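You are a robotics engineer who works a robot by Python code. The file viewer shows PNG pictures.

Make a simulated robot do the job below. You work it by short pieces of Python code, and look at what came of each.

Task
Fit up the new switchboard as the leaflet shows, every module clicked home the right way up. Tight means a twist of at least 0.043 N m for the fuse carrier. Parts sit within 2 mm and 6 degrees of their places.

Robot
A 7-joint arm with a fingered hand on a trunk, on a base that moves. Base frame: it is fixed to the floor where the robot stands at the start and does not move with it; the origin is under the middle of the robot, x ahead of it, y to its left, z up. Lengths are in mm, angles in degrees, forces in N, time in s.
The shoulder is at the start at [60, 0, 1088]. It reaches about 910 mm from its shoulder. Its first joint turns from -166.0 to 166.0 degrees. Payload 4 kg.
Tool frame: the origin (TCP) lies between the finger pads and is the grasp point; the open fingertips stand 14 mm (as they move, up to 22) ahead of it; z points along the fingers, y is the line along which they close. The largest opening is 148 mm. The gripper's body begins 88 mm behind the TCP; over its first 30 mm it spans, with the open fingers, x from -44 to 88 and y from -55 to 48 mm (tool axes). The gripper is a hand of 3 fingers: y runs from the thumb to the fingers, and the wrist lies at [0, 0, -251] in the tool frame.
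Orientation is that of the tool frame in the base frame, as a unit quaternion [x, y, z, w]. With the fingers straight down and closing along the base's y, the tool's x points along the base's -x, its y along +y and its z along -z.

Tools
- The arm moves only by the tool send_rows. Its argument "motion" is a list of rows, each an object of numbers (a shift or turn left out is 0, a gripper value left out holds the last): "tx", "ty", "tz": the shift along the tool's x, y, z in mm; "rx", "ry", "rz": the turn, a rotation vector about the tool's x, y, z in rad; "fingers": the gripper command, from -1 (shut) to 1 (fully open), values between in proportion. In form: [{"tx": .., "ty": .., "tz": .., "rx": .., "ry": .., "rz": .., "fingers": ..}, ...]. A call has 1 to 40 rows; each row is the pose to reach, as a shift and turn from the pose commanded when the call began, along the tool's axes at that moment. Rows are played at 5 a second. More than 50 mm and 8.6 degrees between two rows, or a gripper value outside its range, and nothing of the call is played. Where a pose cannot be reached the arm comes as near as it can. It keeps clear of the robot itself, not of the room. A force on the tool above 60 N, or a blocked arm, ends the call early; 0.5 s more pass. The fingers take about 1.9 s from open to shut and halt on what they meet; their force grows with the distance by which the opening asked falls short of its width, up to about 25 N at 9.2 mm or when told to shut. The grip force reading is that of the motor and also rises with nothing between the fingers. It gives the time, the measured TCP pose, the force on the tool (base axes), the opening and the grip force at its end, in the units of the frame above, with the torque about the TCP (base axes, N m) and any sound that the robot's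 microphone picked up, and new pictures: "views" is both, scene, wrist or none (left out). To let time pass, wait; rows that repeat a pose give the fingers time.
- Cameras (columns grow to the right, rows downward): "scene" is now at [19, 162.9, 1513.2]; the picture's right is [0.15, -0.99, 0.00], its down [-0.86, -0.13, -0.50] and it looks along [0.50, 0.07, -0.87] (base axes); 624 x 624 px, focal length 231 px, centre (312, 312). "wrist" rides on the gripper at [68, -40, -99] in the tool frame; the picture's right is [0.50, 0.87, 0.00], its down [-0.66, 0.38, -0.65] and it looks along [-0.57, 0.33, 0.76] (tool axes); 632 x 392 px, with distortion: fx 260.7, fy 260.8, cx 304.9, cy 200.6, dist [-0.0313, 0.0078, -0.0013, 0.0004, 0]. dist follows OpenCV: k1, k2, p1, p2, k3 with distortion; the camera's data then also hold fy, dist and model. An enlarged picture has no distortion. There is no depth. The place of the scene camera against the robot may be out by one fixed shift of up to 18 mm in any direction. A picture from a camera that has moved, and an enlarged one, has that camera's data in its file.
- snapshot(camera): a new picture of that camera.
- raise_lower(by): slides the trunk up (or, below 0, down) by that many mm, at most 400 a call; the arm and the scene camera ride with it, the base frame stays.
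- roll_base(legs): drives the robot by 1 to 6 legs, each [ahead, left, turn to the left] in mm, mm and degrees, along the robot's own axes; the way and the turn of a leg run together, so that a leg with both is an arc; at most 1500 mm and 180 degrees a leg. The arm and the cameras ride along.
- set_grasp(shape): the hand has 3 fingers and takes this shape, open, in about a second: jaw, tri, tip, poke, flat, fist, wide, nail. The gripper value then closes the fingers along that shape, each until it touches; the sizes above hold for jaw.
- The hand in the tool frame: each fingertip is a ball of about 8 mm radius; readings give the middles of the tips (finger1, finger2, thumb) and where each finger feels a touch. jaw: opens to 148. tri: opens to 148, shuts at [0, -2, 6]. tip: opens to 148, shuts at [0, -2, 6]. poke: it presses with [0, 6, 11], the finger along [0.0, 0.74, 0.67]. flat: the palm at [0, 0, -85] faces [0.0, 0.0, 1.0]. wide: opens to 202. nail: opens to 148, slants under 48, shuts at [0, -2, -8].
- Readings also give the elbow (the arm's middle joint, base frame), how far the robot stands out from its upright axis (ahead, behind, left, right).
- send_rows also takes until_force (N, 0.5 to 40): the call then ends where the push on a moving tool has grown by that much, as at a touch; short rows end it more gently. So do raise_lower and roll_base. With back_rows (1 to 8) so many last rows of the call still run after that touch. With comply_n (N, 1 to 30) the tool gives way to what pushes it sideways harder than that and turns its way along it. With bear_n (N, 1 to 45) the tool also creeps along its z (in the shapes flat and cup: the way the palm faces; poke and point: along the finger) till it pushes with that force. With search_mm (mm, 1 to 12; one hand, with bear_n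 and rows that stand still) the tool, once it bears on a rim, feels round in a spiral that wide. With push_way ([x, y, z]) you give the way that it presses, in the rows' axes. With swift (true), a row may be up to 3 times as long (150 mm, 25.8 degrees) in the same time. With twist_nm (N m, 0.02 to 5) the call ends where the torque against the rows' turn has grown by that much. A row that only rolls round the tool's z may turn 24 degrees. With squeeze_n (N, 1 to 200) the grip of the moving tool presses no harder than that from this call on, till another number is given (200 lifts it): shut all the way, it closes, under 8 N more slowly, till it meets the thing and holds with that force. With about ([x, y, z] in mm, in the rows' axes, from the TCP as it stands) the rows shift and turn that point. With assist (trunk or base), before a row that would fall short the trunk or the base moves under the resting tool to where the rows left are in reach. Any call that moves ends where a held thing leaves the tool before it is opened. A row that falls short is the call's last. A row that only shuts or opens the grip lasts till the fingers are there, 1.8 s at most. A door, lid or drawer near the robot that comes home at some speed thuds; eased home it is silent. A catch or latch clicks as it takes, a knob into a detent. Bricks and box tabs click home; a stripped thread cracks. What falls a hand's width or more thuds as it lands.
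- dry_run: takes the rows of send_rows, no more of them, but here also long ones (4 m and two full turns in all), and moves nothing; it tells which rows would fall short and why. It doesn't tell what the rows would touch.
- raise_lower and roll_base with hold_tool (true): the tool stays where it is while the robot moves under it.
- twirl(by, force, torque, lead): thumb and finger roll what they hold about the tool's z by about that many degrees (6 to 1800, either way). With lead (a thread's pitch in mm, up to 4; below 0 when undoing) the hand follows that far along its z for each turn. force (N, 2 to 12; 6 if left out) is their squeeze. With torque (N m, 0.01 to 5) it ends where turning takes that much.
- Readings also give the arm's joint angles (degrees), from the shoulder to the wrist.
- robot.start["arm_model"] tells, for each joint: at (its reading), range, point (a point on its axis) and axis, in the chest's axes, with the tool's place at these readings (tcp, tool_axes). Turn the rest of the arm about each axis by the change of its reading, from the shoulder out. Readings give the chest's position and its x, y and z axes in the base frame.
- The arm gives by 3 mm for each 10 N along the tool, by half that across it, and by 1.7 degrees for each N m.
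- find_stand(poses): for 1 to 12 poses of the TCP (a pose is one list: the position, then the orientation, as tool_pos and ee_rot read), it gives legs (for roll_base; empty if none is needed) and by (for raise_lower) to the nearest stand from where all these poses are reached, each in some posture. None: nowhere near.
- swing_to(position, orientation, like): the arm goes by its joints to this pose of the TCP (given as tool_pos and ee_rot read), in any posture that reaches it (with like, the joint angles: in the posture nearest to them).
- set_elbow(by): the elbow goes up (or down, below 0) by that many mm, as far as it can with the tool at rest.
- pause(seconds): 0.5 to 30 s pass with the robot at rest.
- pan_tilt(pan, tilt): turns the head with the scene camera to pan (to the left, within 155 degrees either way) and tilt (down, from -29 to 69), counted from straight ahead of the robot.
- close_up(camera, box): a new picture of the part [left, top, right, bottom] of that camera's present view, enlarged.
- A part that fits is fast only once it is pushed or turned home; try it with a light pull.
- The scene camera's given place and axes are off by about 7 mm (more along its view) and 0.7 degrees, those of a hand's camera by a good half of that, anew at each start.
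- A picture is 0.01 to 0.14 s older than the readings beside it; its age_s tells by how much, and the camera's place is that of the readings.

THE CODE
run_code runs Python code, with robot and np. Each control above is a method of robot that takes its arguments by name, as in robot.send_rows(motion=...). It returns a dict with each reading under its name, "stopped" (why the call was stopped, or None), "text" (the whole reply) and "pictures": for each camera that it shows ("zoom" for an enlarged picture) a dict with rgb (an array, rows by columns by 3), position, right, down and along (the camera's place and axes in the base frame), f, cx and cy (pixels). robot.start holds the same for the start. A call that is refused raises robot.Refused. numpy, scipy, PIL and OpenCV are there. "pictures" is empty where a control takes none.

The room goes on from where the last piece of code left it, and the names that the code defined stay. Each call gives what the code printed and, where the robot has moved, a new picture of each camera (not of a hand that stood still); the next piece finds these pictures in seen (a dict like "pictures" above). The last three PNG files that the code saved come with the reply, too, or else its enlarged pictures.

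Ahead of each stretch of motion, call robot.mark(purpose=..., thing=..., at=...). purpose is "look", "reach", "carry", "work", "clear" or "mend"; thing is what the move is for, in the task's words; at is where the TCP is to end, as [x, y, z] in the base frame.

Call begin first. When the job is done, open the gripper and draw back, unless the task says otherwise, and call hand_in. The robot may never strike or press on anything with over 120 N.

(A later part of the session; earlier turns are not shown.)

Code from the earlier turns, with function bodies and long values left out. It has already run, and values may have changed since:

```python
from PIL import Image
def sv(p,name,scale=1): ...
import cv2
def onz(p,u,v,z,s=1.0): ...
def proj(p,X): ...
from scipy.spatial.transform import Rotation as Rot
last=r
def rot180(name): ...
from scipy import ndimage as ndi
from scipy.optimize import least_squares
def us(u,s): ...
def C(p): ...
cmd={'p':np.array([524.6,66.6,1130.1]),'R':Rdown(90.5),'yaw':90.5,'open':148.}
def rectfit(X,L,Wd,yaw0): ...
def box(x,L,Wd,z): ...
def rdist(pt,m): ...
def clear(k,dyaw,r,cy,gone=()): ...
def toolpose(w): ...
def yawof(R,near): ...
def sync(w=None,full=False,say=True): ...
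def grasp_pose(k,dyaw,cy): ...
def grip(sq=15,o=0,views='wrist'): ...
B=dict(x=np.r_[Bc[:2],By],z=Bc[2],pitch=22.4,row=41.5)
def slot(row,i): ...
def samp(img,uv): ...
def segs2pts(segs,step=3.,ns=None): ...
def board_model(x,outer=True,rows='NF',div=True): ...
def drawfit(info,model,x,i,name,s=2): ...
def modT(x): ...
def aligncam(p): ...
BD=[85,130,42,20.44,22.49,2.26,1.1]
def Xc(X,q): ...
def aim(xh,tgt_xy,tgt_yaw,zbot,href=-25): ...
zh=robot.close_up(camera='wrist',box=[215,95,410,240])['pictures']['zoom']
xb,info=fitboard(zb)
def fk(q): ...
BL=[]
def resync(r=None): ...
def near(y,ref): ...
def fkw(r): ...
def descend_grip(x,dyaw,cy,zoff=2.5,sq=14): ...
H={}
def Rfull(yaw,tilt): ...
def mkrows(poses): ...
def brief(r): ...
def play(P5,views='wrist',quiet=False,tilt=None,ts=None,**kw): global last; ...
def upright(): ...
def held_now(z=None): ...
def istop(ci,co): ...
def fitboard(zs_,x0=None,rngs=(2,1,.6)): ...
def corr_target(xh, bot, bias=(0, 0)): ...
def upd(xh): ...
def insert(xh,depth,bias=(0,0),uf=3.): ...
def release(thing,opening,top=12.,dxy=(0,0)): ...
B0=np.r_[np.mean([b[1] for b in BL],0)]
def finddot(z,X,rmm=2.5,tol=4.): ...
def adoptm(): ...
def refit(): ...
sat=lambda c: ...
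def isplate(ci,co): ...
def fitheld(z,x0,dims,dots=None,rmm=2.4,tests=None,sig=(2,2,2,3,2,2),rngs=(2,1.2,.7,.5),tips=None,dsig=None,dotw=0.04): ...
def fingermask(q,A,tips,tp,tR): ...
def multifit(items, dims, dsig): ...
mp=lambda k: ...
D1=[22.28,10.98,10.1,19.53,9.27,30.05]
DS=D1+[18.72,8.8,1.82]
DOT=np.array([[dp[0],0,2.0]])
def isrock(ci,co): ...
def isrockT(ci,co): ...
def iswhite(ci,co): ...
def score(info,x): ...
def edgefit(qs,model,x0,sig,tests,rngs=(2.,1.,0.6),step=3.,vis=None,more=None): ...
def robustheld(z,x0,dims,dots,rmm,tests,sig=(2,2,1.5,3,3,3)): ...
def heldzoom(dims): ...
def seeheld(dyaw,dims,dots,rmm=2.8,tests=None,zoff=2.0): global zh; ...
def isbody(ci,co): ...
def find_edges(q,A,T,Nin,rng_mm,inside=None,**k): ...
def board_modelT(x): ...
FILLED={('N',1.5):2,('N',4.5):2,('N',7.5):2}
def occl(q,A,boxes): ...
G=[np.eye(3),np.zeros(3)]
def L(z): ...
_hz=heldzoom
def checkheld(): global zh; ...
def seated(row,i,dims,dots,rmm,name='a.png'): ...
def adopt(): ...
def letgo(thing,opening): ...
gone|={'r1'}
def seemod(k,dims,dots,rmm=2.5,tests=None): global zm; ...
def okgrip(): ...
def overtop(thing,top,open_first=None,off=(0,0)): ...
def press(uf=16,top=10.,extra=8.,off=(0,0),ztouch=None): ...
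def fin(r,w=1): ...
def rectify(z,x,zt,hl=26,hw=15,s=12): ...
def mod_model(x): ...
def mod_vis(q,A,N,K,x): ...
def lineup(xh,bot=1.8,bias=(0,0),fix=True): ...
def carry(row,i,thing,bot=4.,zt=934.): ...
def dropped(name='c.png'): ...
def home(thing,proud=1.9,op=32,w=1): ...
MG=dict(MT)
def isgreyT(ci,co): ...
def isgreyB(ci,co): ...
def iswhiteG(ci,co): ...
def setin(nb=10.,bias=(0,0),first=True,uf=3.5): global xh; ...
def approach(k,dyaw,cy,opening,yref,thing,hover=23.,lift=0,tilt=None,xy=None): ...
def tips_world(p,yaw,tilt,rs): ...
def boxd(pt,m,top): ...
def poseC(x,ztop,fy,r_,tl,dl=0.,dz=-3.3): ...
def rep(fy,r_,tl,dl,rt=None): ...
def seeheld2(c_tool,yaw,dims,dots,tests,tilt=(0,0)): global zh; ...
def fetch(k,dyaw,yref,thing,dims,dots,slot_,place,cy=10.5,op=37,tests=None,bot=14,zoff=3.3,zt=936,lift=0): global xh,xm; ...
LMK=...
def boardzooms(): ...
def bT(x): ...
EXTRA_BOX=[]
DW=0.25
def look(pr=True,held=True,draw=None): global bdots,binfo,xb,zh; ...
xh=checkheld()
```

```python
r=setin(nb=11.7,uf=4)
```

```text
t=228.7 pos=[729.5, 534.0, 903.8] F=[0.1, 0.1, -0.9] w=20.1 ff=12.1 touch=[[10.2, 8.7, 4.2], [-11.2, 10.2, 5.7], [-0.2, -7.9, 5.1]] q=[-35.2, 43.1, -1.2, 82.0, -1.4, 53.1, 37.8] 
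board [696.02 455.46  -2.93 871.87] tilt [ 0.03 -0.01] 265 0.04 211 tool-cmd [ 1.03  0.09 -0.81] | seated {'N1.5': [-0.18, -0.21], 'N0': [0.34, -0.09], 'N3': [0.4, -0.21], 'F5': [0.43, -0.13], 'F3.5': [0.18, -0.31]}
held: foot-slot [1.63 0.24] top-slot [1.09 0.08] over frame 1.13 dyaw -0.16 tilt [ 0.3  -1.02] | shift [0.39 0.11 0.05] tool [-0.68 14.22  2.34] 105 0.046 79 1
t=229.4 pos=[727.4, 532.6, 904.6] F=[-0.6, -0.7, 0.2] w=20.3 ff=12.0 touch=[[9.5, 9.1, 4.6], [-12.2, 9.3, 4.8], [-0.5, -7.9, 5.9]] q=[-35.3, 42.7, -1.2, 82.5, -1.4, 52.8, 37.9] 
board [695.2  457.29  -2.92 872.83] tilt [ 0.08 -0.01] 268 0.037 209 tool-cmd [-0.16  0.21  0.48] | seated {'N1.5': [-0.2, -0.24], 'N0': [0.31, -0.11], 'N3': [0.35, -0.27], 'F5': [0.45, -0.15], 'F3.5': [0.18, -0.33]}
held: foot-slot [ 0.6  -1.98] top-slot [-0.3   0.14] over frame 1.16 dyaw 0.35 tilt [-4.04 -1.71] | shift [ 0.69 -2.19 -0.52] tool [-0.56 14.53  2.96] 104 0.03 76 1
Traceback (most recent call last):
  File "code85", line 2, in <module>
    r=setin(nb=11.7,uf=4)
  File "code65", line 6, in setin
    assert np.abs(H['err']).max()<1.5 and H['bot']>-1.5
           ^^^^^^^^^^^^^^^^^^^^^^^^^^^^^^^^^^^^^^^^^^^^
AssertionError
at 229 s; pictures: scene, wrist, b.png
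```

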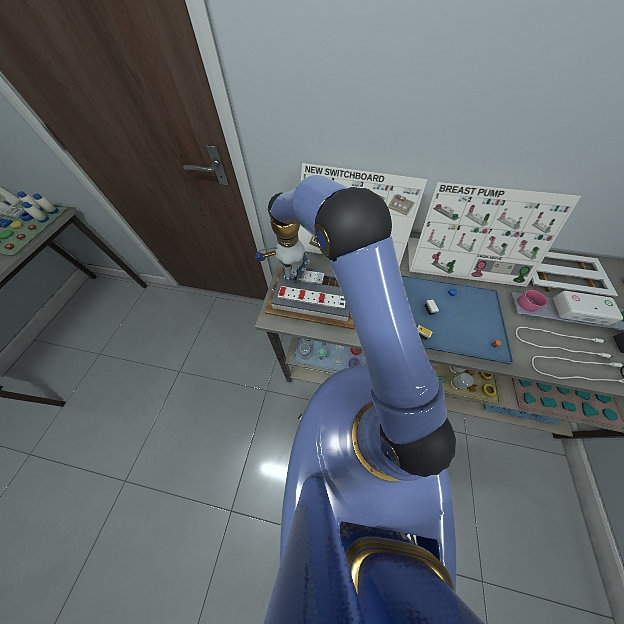

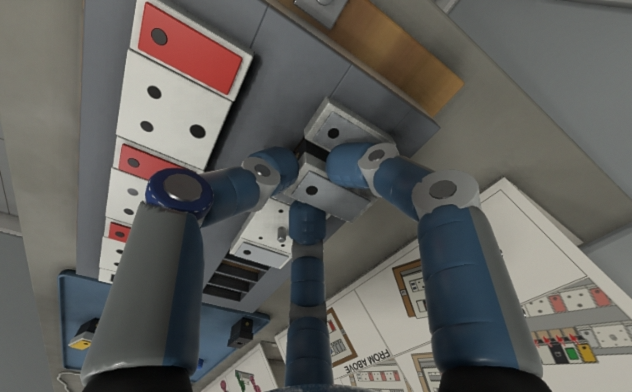

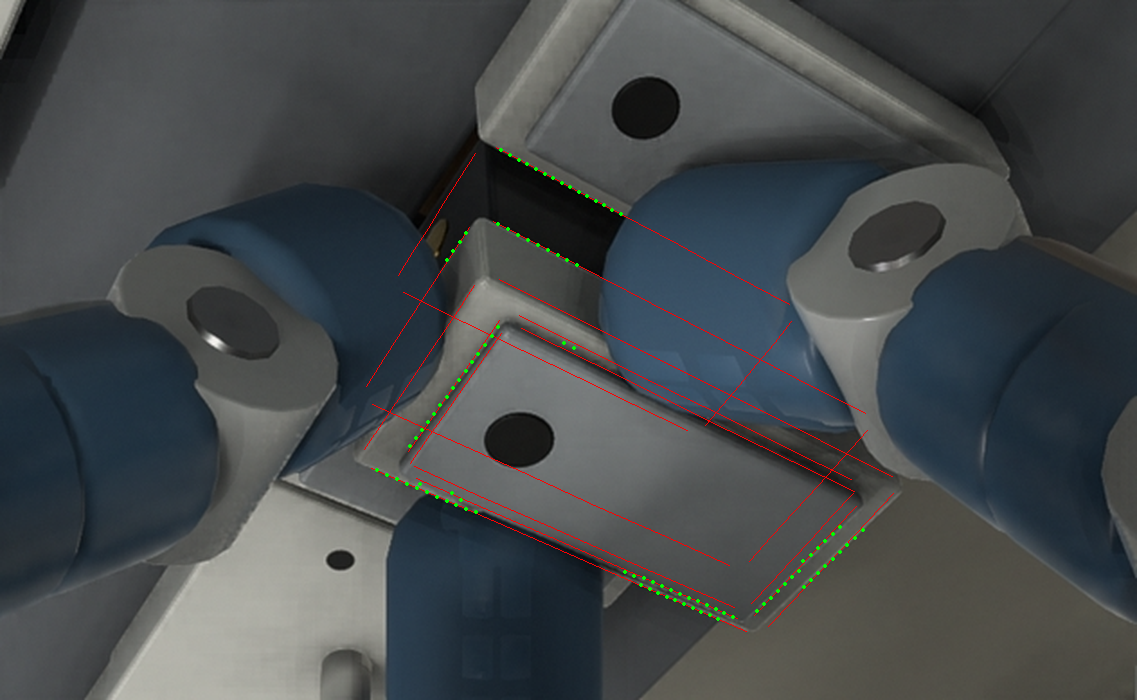

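```python
_mv3=mod_vis
def mod_vis(q,A,N,K,x):
    ok=_mv3(q,A,N,K,x)
    if x[1]>300:
        Rb=Rot.from_euler('z',B0[2],degrees=True).as_matrix(); isb=np.char.startswith(K.astype(str),'bot')
        boxes=[(np.r_[slot(*k),B0[3]],Rb,np.array([-24.5,-w*11.25-1.5,-1]),np.array([24.5,w*11.25+1.5,12.5])) for k,w in FILLED.items() if k!=H.get('slot')]
        ok&=~isb|(occl(q,A,boxes)&(A[:,2]>B0[3]+0.3))
    return ok
tp,tR=toolpose(zh); H['c']=np.array([-0.62,14.25,2.36]); H['R']=tR.T@modT([0,0,0,B0[2],0.3,-0.3])[1]
xh=checkheld()
```

```text
held: foot-slot [-0.21  0.2 ] top-slot [-0.73  0.16] over frame 1.77 dyaw -0.11 tilt [ 0.09 -0.99] | shift [ 0.24 -0.05  0.12] tool [-0.56 14.13  2.24] 95 0.037 74 1
at 229 s; pictures: b.png
```

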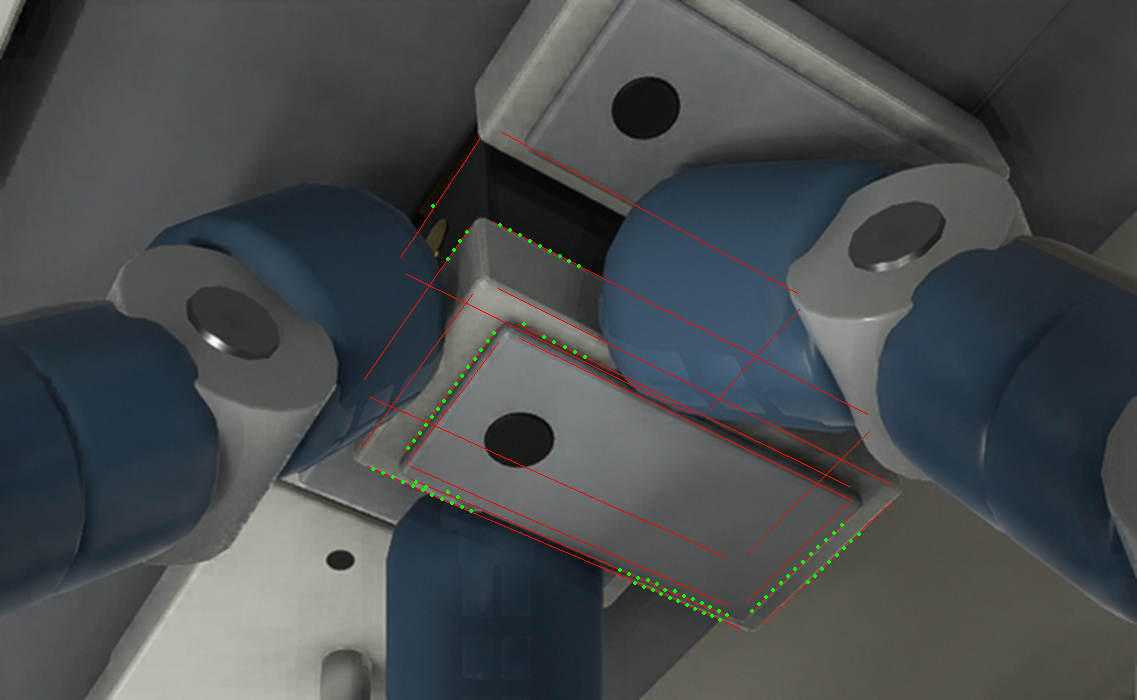

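```python
r=insert(xh,5.4,(0,0),4); look(); xh=checkheld()
assert H['bot']<-3.0
ok=home('grey switch module')
```

```text
t=230.7 pos=[728.2, 533.4, 898.4] F=[0.7, 1.5, 0.7] w=20.4 ff=11.6 touch=[[10.4, 8.6, 5.7], [-12.0, 9.7, 5.0], [-0.1, -7.9, 4.7]] q=[-35.1, 43.1, -1.2, 83.0, -1.4, 51.8, 37.8] 
board [695.67 456.65  -3.   871.1 ] tilt [0.01 0.01] 252 0.043 199 tool-cmd [-0.44 -0.67  0.73] | seated {'N1.5': [-0.15, -0.22], 'N0': [0.37, -0.09], 'N3': [0.4, -0.24], 'F5': [0.45, -0.13], 'F3.5': [0.22, -0.33]}
held: foot-slot [ 0.5  -0.12] top-slot [-0.76 -0.45] over frame -4.45 dyaw 0.80 tilt [ 0.64 -2.41] | shift [0.87 0.53 0.21] tool [-0.28 14.28  2.06] 97 0.033 77 1
t=231.9 pos=[728.3, 533.5, 898.1] F=[0.1, -0.2, -0.9] w=32.0 ff=0.1 touch=None q=[-35.2, 43.3, -1.2, 82.9, -1.4, 51.9, 37.9] 
let go: off [-0.71 -0.32 25.32] dyaw 0.78 tilt [ 1.1  -2.33] 177 141
t=234.4 pos=[740.9, 532.8, 915.9] F=[0.3, -0.1, -0.5] w=0.0 ff=11.5 touch=None q=[-32.9, 45.1, -0.2, 75.9, -0.1, 59.2, 35.4] 
t=236.8 pos=[741.9, 533.5, 896.8] F=[0.3, -0.4, 3.1] w=0.0 ff=12.0 touch=None q=[-33.0, 46.7, -0.2, 76.3, 0.0, 57.1, 35.5] ['heard: snap', "stopped in row 9: the force on the tool changed by as much as was asked; the commanded pose now lies on the row's line, as far along as the tool got"]
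board [695.88 455.79  -2.86 872.59] tilt [ 0.08 -0.04] 153 0.042 127 tool-cmd [0.42 1.09 0.06] | seated {'N1.5': [-0.0, 0.01], 'N4.5': [-0.12, -0.09], 'N0': [0.63, 0.1], 'N3': [0.53, 0.07], 'F5': [0.78, 0.19], 'F3.5': [0.14, -0.2]}
tool over frame 25.89 SNAP
at 237 s; pictures: scene, wrist, b.png, c.png, a.png
```

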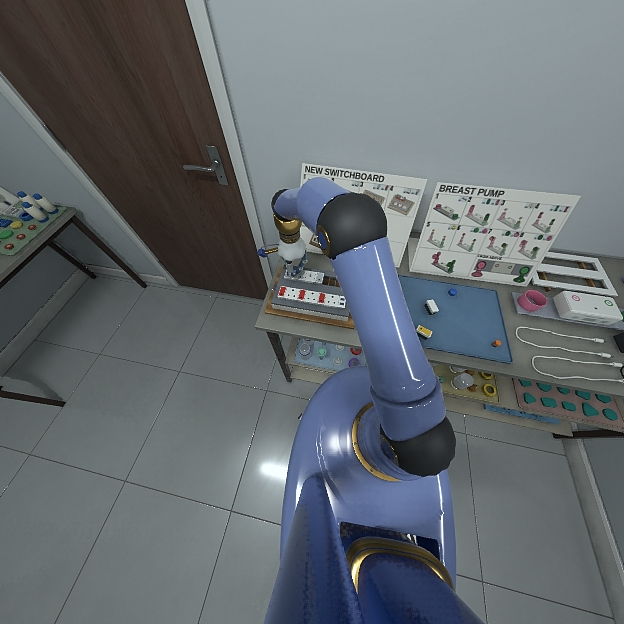

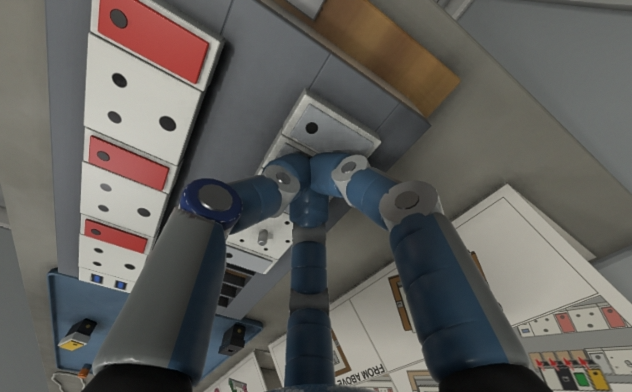

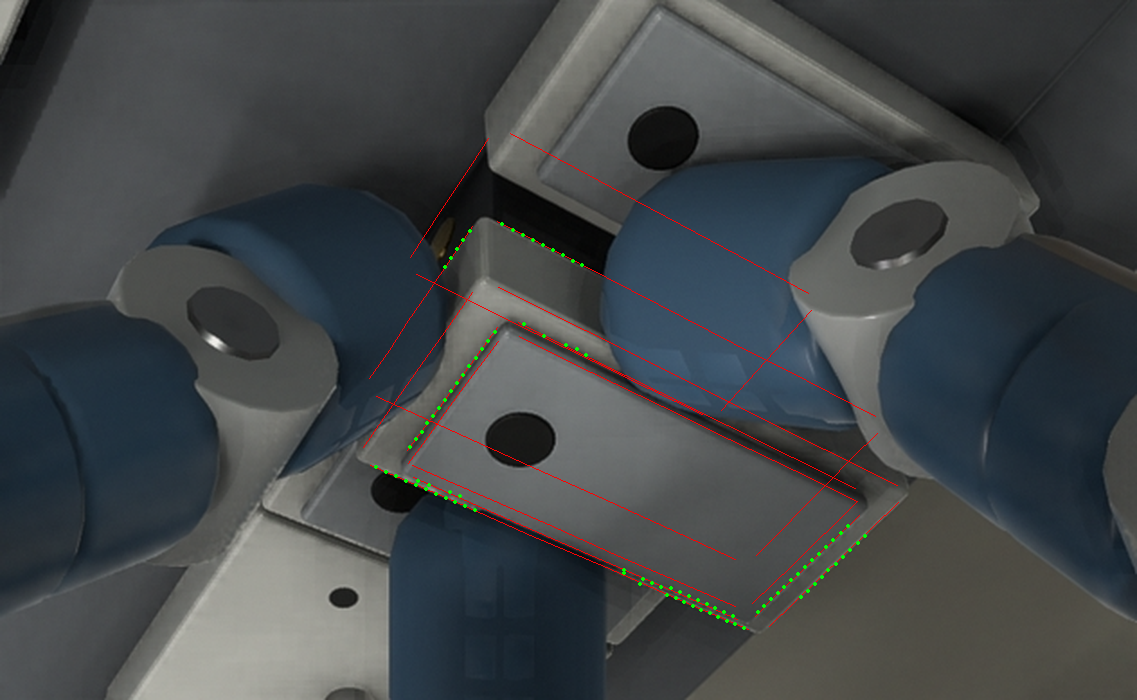

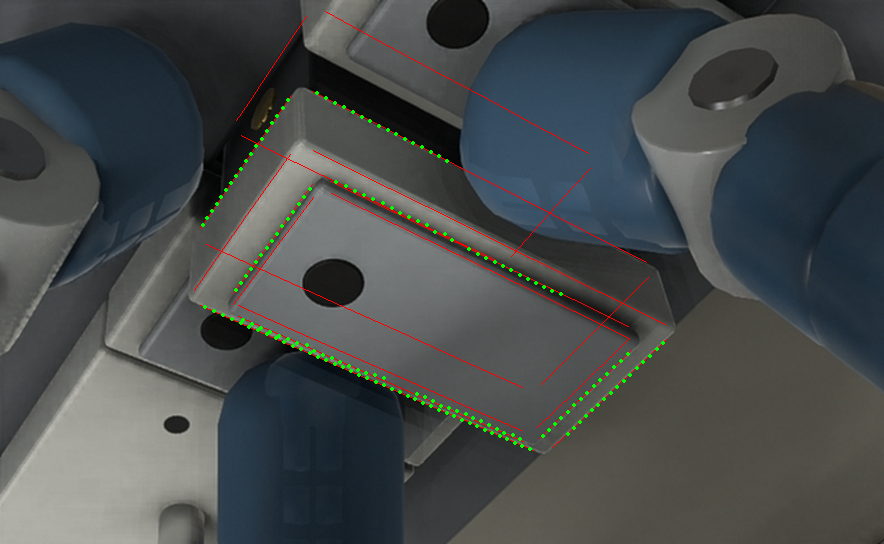

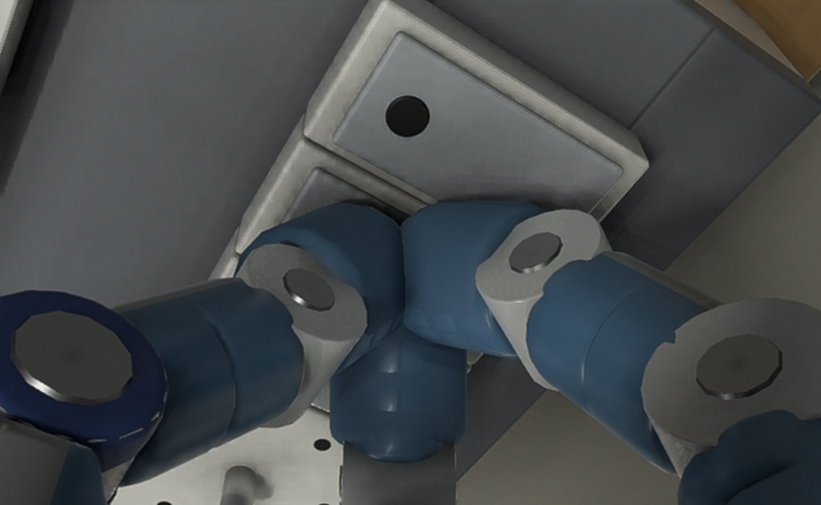

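```python
MF={}
dark=lambda c: c.max()<85 and c[2]<c[0]+14
for k in range(4):
    MF.update({'top%d'%k:lambda ci,co: dark(ci) and np.abs(ci-co).max()>8,'pl%d'%k:lambda ci,co: dark(ci) and np.abs(ci-co).max()>4,'bot%d'%k:isbody})
MF['dk']=lambda ci,co: ci.max()<co.max()-8 and dark(co)
DEC=[(0,4.0,4.0)]
approach('fuse',0,10.5,37,84,'fuse holder module',lift=18)
xm=seemod('fuse',D1,None,tests=MF)
x,info=fitheld(zm,xm[:6],D1,None,tests=MF,sig=(2,2,.8,3,0,0),rngs=(1,.6,.4),tips=last['fingertips']); drawfit(info,mod_model,x,0,'a.png',2); sv(zm,'b.png',2)
```

```text
t=240.1 pos=[803.2, 174.5, 881.2] F=[0.1, -0.1, -0.3] w=37.5 ff=0.0 touch=None q=[17.3, 45.0, 17.0, 85.2, -15.1, 52.1, -79.3] 
fuse seen [803.32 187.4  859.42  83.93] map [804.21 186.9   84.3 ] 126 0.016 111 0 tool-cmd [ 0.72 -1.89 -1.03]
at 240 s; pictures: scene, wrist, a.png, b.png
```

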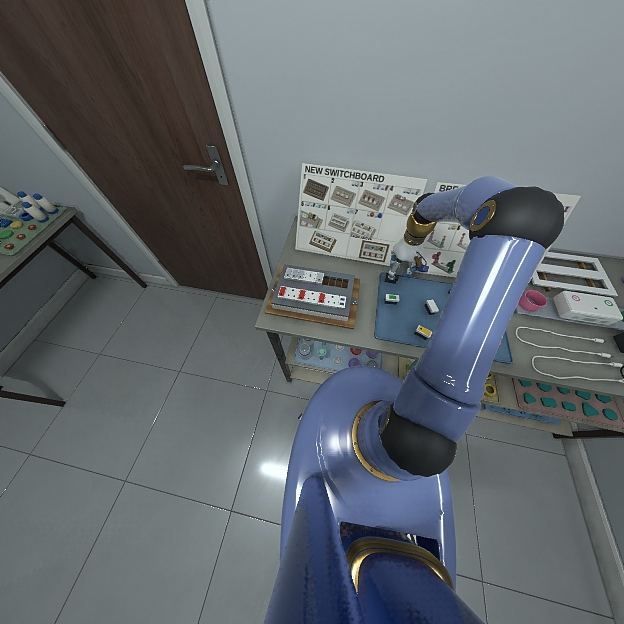

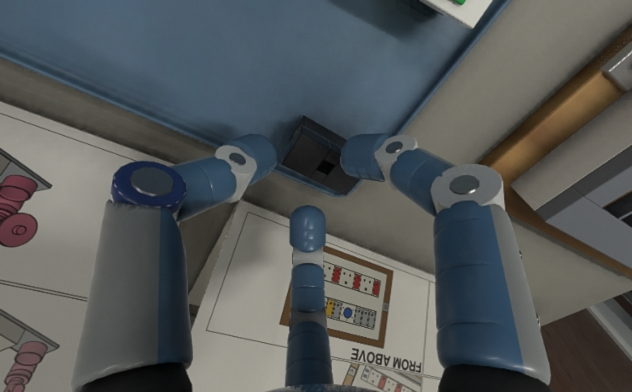

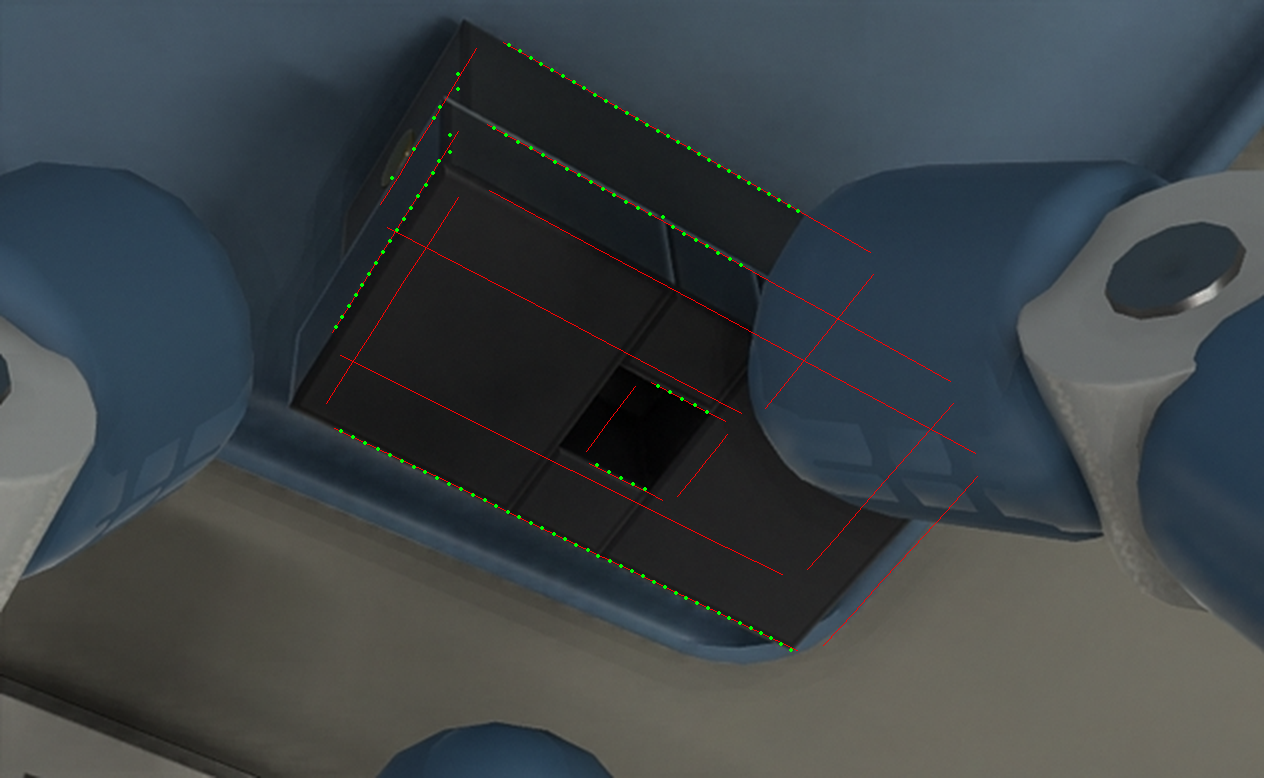

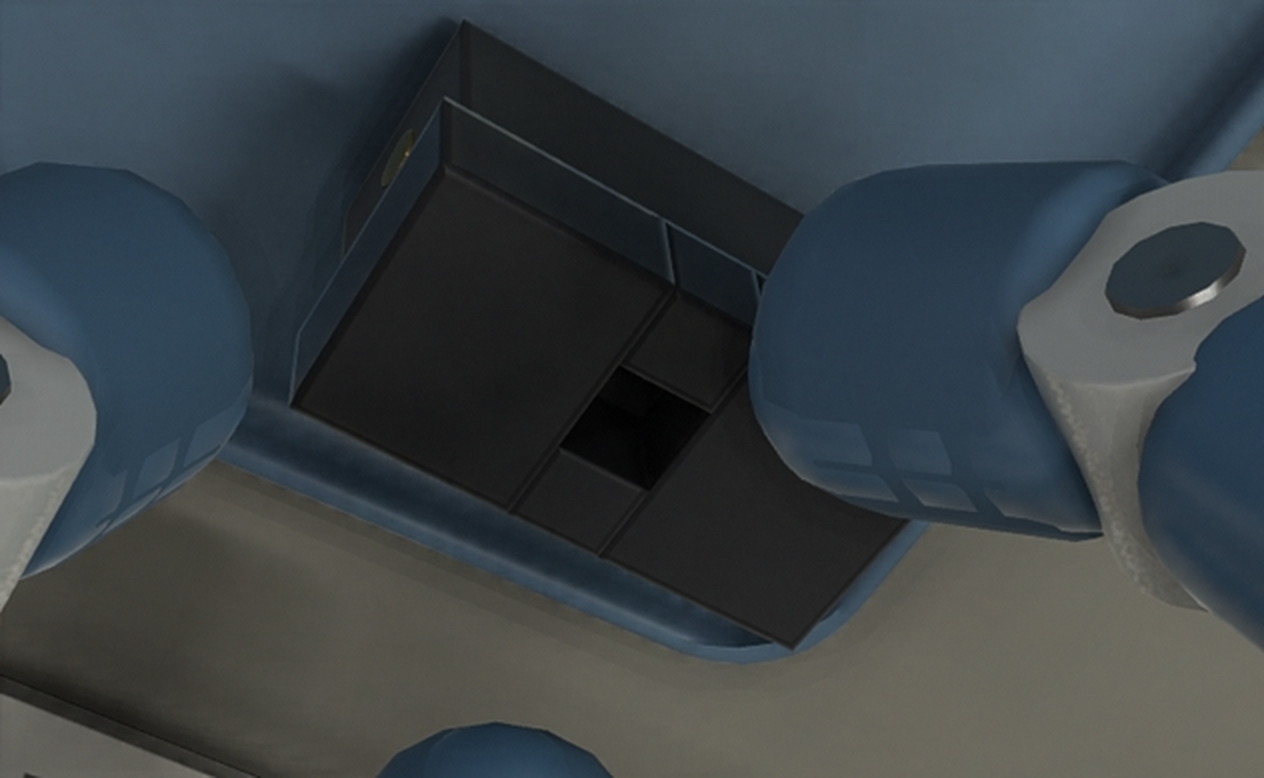

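```python
_fd=finddot
def finddot(z,X,rmm=2.5,tol=4.):
    if rmm<4: return _fd(z,X,rmm,tol)
    q=C(z); uv=proj(q,X)[0]; sc=z['f']/((np.array(X)-q['position'])@q['along']); R=int(11*sc)
    g=ndi.gaussian_filter(z['rgb'].astype(float).mean(2),1.2); u,v=int(uv[0]),int(uv[1]); x0,y0=max(0,u-R),max(0,v-R); w=g[y0:v+R,x0:u+R]
    lo=np.percentile(w,2); hi=np.percentile(w,45); best=None
    for fr in (.5,.4,.6,.3):
        m=ndi.binary_opening(w<lo+fr*(hi-lo),iterations=max(2,int(sc*.5))); lab,n=ndi.label(m)
        for l in range(1,n+1):
            yy,xx=np.nonzero(lab==l); Pw=np.array([onz(q,a+x0,b+y0,X[2]) for a,b in cv2.convexHull(np.stack([xx,yy],1).astype(np.int32))[:,0]])[:,:2]
            (cx,cy),(a,b),ang=cv2.minAreaRect(Pw.astype(np.float32))
            if abs(a-8)<1.2 and abs(b-8)<1.2 and np.hypot(cx-X[0],cy-X[1])<tol+1: return proj(q,[cx,cy,X[2]])[0]
    return None
HOLE=np.array([[0,0,0.]])
xm=seemod('fuse',D1,HOLE,4.5,tests=MF)
x,info=fitheld(zm,xm[:6],D1,HOLE,4.5,tests=MF,sig=(2,2,.8,3,0,0),rngs=(.6,.4),tips=last['fingertips'],dotw=.1); drawfit(info,mod_model,x,0,'a.png',2); print(x[:4],info['score'],info['dots'])
```

```text
fuse seen [803.08 185.37 859.46  83.96] map [804.21 186.9   84.3 ] 146 0.02 124 1 tool-cmd [ 0.72 -1.89 -1.03]
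[803.08 185.37 859.47  83.96] 124.71899670299135 1
at 240 s; pictures: a.png
```

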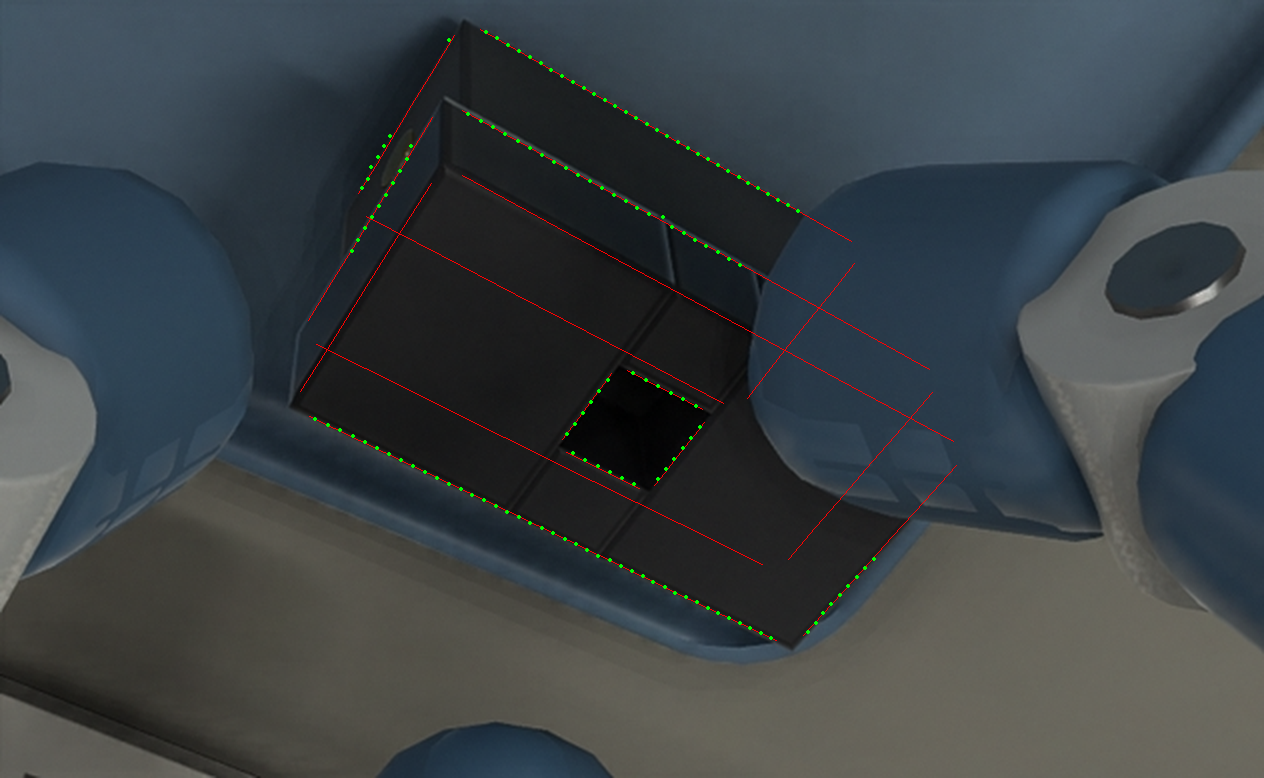

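```python
zl=robot.close_up(camera='wrist',box=[270,235,410,365])['pictures']['zoom']; sv(zl,'c.png',1.8); rot180('c.png')
DEC=[(0,3.88,3.88)]
adoptm(); descend_grip(xm,0,10.5,zoff=2.6,sq=12); assert okgrip()
xh=seeheld(0,D1,HOLE,4.5,MF); assert abs(xh[4])<5 and abs(xh[5])<5
gone.add('fuse'); H['place']=0
carry('F',8,'fuse holder module',bot=5,zt=930); look(); xh=checkheld()
```

```text
t=242.0 pos=[801.8, 175.9, 859.5] F=[0.4, -1.0, -0.7] w=24.5 ff=11.8 touch=[[10.8, 9.1, 5.6], [-10.8, 9.7, 5.0], [0.1, -11.7, 5.7]] q=[16.9, 46.5, 16.4, 86.4, -15.7, 49.4, -78.6] 
   move err (fk) [-0.92  0.45  0.58]
held: in tool [ 0.38 10.76  1.89] yaw rel -0.12 tilt [ 0.27 -1.34] 106 0.043 78 1
t=245.2 pos=[722.1, 376.3, 907.6] F=[0.0, 0.3, 0.2] w=24.4 ff=12.3 touch=[[10.5, 8.5, 5.1], [-10.9, 8.9, 5.3], [0.1, -10.0, 5.0]] q=[-17.6, 32.6, 0.5, 100.5, -0.4, 47.1, 21.6] 
board [695.36 455.33  -2.85 871.93] tilt [ 0.08 -0.03] 190 0.021 171 tool-cmd [-1.27  0.75  0.13] | seated {'N7.5': [-0.13, -0.08], 'F5': [0.43, 0.18], 'F3.5': [0.15, 0.02]}
held: foot-slot [-3.24  1.44] top-slot [-2.13  1.92] over frame 7.03 dyaw -0.40 tilt [-0.91  2.12] | shift [-0.67  1.44  1.9 ] tool [ 1.5  11.15 -0.  ] 98 0.02 85 1
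at 245 s; pictures: scene, wrist, c.png, b.png
```

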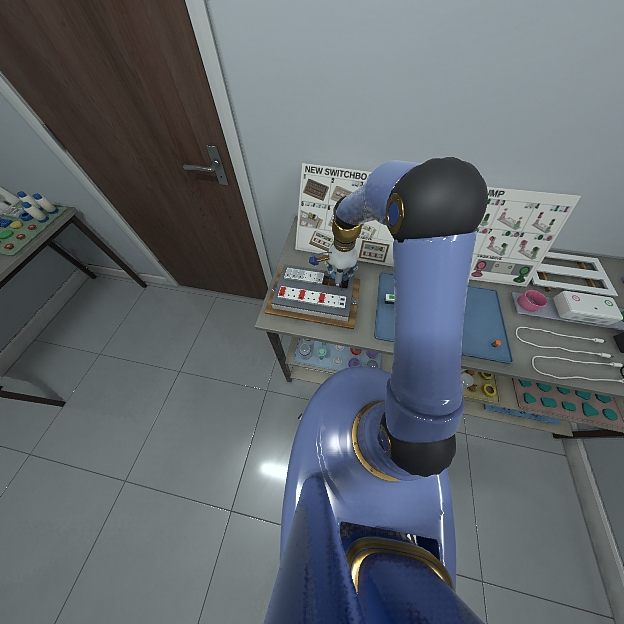

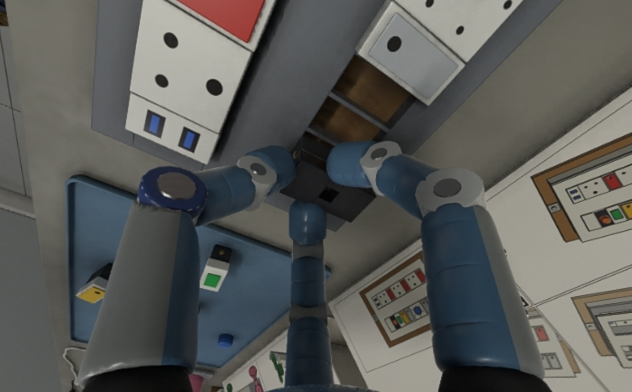

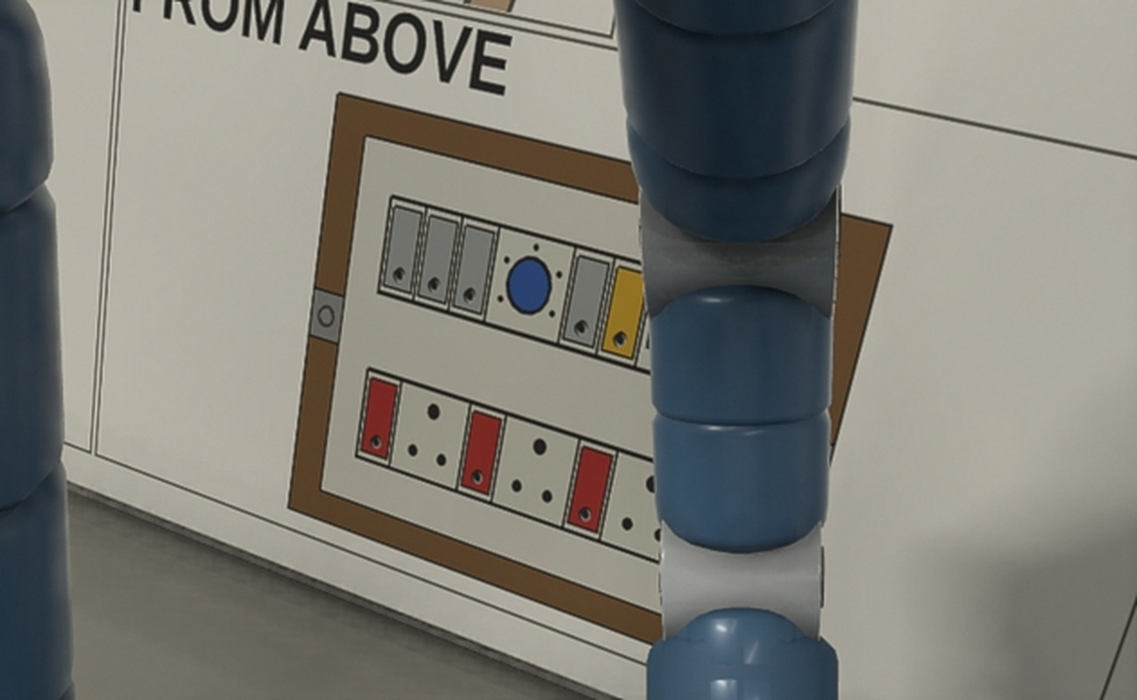

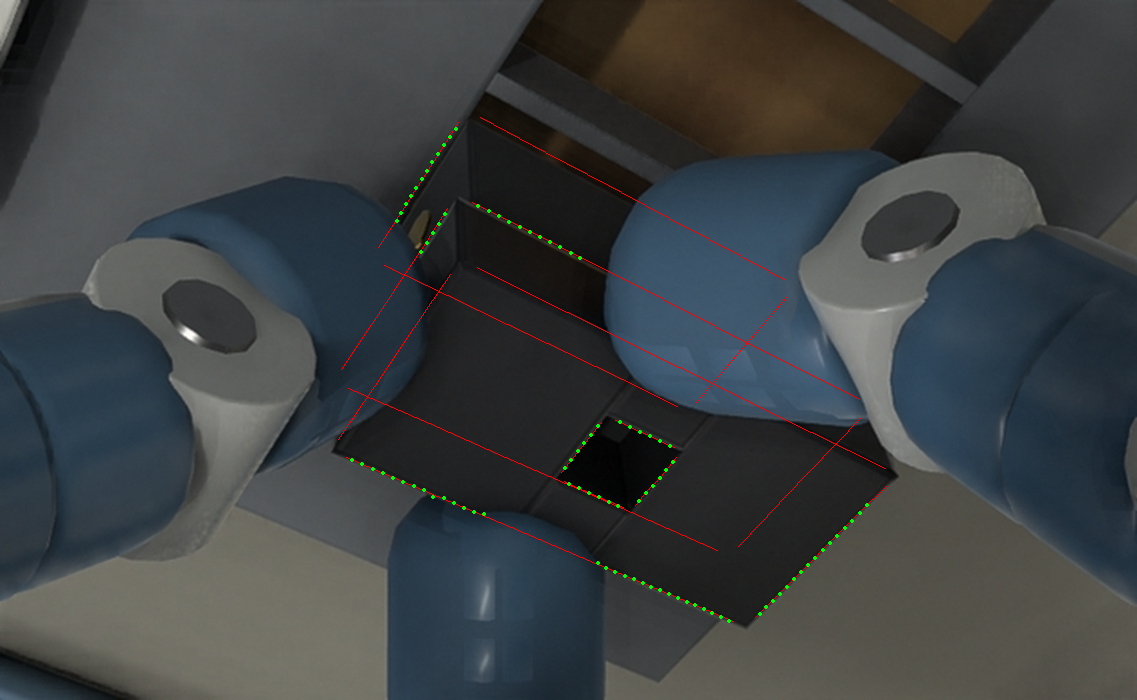

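```python
im=np.clip(zh['rgb'].astype(float)*2.6,0,255).astype(np.uint8); Image.fromarray(im).resize((1580,int(im.shape[0]*2.5)),Image.LANCZOS).save('a.png')
# dims of the sharp-edged holder from the standing view
pts=[((290,406),(-1,-1,0)),((792,650),(1,-1,0)),((445,167),(-1,1,0)),((445,97),(-1,1,1)),((299,330),(-1,-1,1)),((464,20),(-1,1,2))]
def corner(sg,d):
    hl,hw,t,bl,bw,h=d; return np.array([sg[0]*(hl if sg[2]<2 else bl),sg[1]*(hw if sg[2]<2 else bw),[0,-t,-h][sg[2]]])
q=C(zm)
def f(y):
    c,R=modT([*y[:4],0,0]); d=[y[4],y[5],10,19.53,9.27,30]
    return np.r_[np.concatenate([proj(q,c+R@corner(s_,d))[0]-us(u,2) for u,s_ in pts]),(y[4]-22.3)/.1,(y[5]-11)/.1]
s_=least_squares(f,[*xm[:4],22.3,11]); print(s_.x,s_.fun)
```

```text
[803.35 185.56 858.87  83.64  22.28  10.88] [ 0.16 -0.18 -0.39 -0.1  -0.48 -1.5  -0.09  0.44 -0.19  1.43  1.09  0.1  -0.19 -1.16]
at 245 s; pictures: a.png
```

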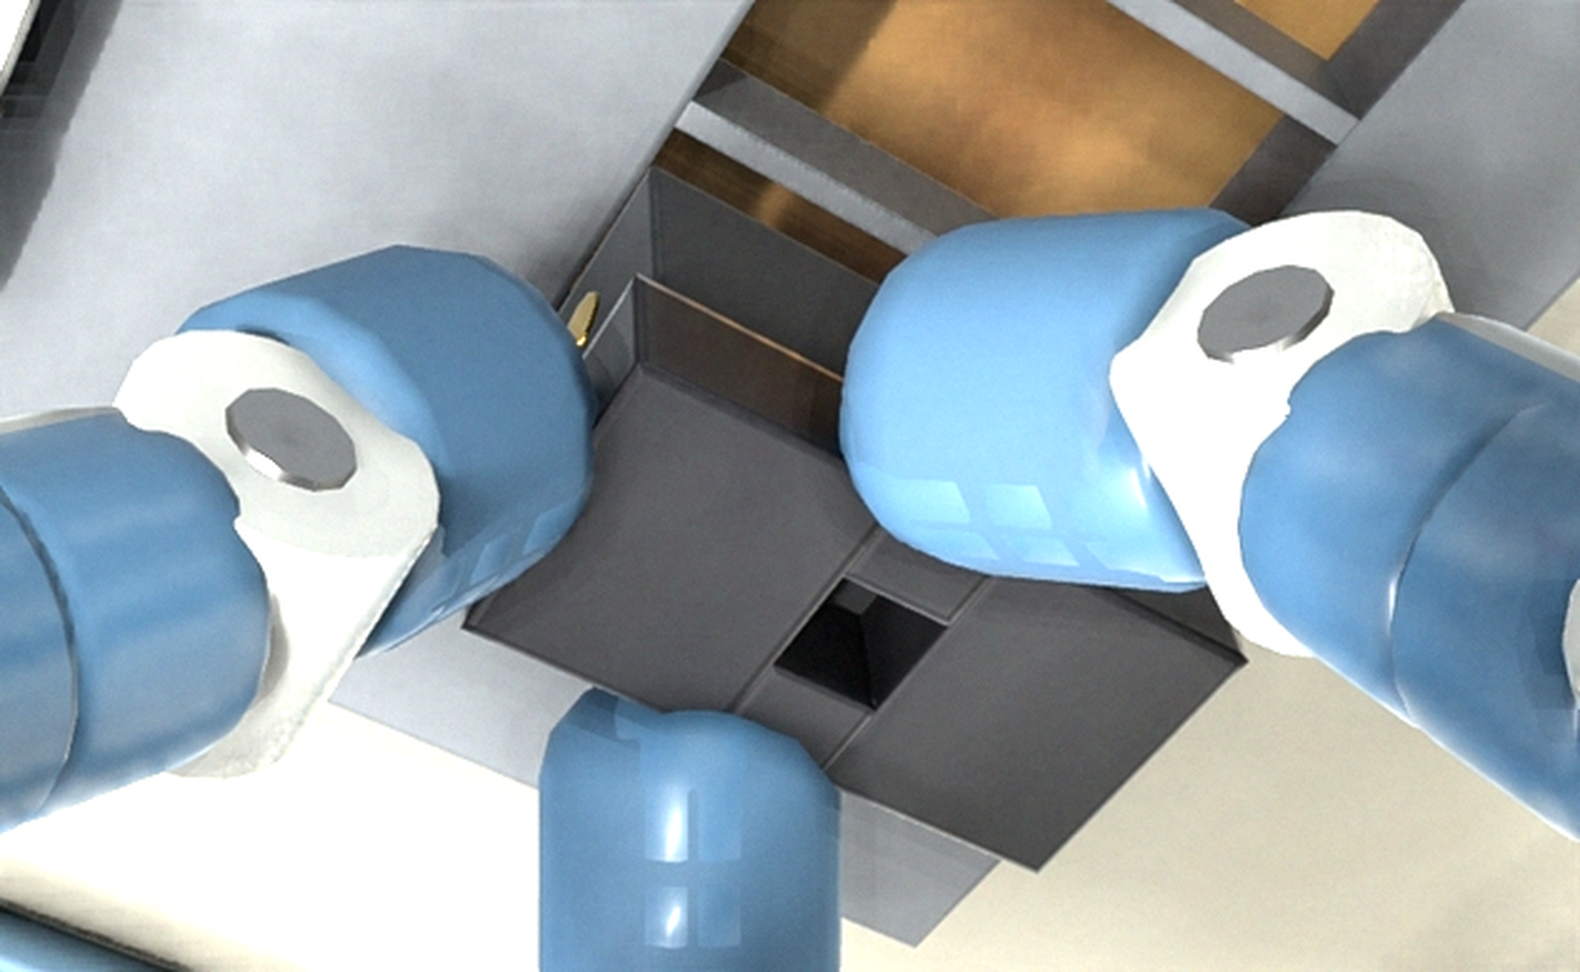

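```python
pts=[((462,628),(-1,-1,0)),((1038,872),(1,-1,0)),((1247,661),(1,1,0)),((640,365),(-1,1,0)),((638,274),(-1,1,1)),((653,166),(-1,1,2))]
q=C(zh); tp,tR=toolpose(zh); dF=[22.3,11.0,10,19.53,9.27,30]
def f(y):
    c,R=modT(y); return np.r_[np.concatenate([proj(q,c+R@corner(s_,dF))[0]-us(u,2.5) for u,s_ in pts])/.7,((tR.T@(c-tp))[0]-0.25)/.3]
s_=least_squares(f,xh[:6]); c,R=modT(s_.x); print(s_.x,s_.fun,'tool',tR.T@(c-tp),'foot-slot',(c+R@[0,0,-30])[:2]-slot('F',8),(c+R@[0,0,-30])[2]-B0[3])
xh=np.r_[s_.x,D1]; upd(xh); H['dims']=[22.45,11.15,10.15,19.53,9.27,30]
_rh=robustheld
def checkheld_fixed():
    # the part's place in the hand is kept; only small shifts are fitted
    global zh
    zh=L(_hz(H['dims'])); tp,tR=toolpose(zh); c,R=held_now()
    rv=np.degrees(Rot.from_matrix(R@Rot.from_euler('z',np.arctan2(R[1,0],R[0,0])).as_matrix().T).as_rotvec()); x0=[*c,np.degrees(np.arctan2(R[1,0],R[0,0])),rv[0],rv[1]]
    x,info=fitheld(zh,x0,H['dims'],H['dots'],H['rmm'],tests=H['tests'],sig=(.5,.5,.05,.7,.1,.1),rngs=(.5,.35),tips=last['fingertips'],dotw=.15)
    c2,R2=modT(x); s=slot(*H['slot']); b=c2+R2@[0,0,-30]; upd(x); H['err']=b[:2]-s; H['bot']=b[2]-B['z']
    print('held: foot-slot',b[:2]-s,'top-slot',c2[:2]-s,'over frame %.2f'%H['bot'],'dyaw %.2f'%near(x[3]-B['x'][2],0),'tilt',x[4:6],'tool',H['c'],info['n'],round(info['score']),info['dots'])
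    drawfit(info,mod_model,x,0,'b.png',1.8); return x
MF2=dict(MF); MF2.update({'bot%d'%k:(lambda ci,co:False) for k in range(4)}); H['tests']=MF2
_=checkheld_fixed()
```

```text
[733.68 376.89 906.87  -2.77  -1.06   1.4 ] [ 0.44  0.86 -0.26  0.52 -0.39 -0.44  0.16 -0.67 -0.57  0.43  0.65 -0.67 -0.09] tool [ 0.22 12.16  1.95] foot-slot [-1.91  0.03] 5.072234059990365
held: foot-slot [-1.77 -0.01] top-slot [-1.24  0.54] over frame 5.06 dyaw 0.59 tilt [-1.05  1.  ] tool [ 0.17 12.1   1.95] 86 62 1
at 245 s; pictures: b.png
```

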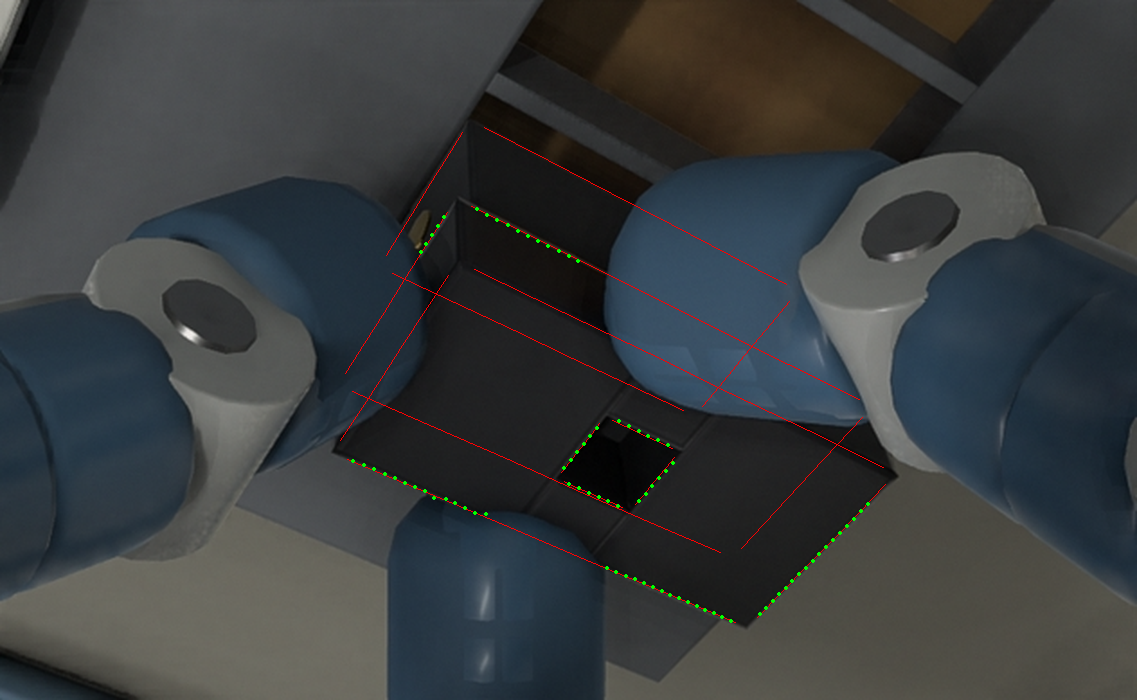

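```python
xh=_
lineup(xh,1.8); look(); xh=checkheld_fixed()
if np.abs(H['err']).max()>1.3 and H['bot']>0.3: lineup(xh,1.2,fix=False); look(); xh=checkheld_fixed()
assert np.abs(H['err']).max()<1.5
r=insert(xh,7.5,(0,0),5); look(); xh=checkheld_fixed()
```

```text
t=245.9 pos=[723.9, 377.6, 905.1] F=[0.9, 0.5, -0.2] w=24.1 ff=11.9 touch=[[11.0, 9.2, 5.1], [-11.2, 10.0, 5.0], [0.2, -9.9, 5.2]] q=[-17.3, 32.5, 0.7, 101.5, 0.2, 44.9, 21.6] 
board [695.89 456.68  -2.74 870.76] tilt [0.15 0.04] 184 0.022 166 tool-cmd [ 0.66  0.86 -0.22] | seated {'N7.5': [-0.13, -0.08], 'F5': [0.44, 0.2], 'F3.5': [0.17, 0.04]}
held: foot-slot [1.3  0.09] top-slot [1.47 0.17] over frame 0.71 dyaw -0.86 tilt [-0.14  0.33] tool [-0.57 12.89  2.86] 88 62 1
t=246.6 pos=[720.8, 374.7, 905.2] F=[-0.4, 0.5, -0.5] w=24.2 ff=12.5 touch=[[11.4, 10.0, 4.8], [-11.2, 10.1, 4.8], [0.5, -9.6, 4.2]] q=[-17.0, 32.2, 0.9, 102.0, 0.0, 44.7, 20.7] 
board [696.   457.23  -2.82 872.15] tilt [ 0.12 -0.03] 182 0.02 164 tool-cmd [-0.57 -0.81 -0.15] | seated {'N7.5': [-0.14, -0.08], 'F5': [0.42, 0.2], 'F3.5': [0.18, 0.06]}
held: foot-slot [-0.52 -0.84] top-slot [-0.14 -0.77] over frame 0.85 dyaw 0.15 tilt [-0.13  0.73] tool [-0.63 13.17  3.07] 87 68 1
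t=248.1 pos=[721.9, 377.8, 898.0] F=[0.2, -2.6, 1.9] w=23.7 ff=12.1 touch=[[11.4, 9.9, 5.2], [-10.7, 10.7, 5.4], [-0.3, -10.0, 5.6]] q=[-17.3, 33.1, 0.8, 101.9, -0.1, 43.9, 21.1] 
board [695.44 456.44  -2.92 872.27] tilt [ 0.09 -0.06] 173 0.02 158 tool-cmd [0.26 0.35 1.27] | seated {'N7.5': [-0.16, -0.11], 'F5': [0.42, 0.21], 'F3.5': [0.17, 0.08]}
held: foot-slot [-0.01 -0.38] top-slot [0.35 0.99] over frame -5.26 dyaw 0.43 tilt [-2.62  0.69] tool [-0.07 12.9   2.13] 85 63 1
at 248 s; pictures: scene, wrist, b.png
```

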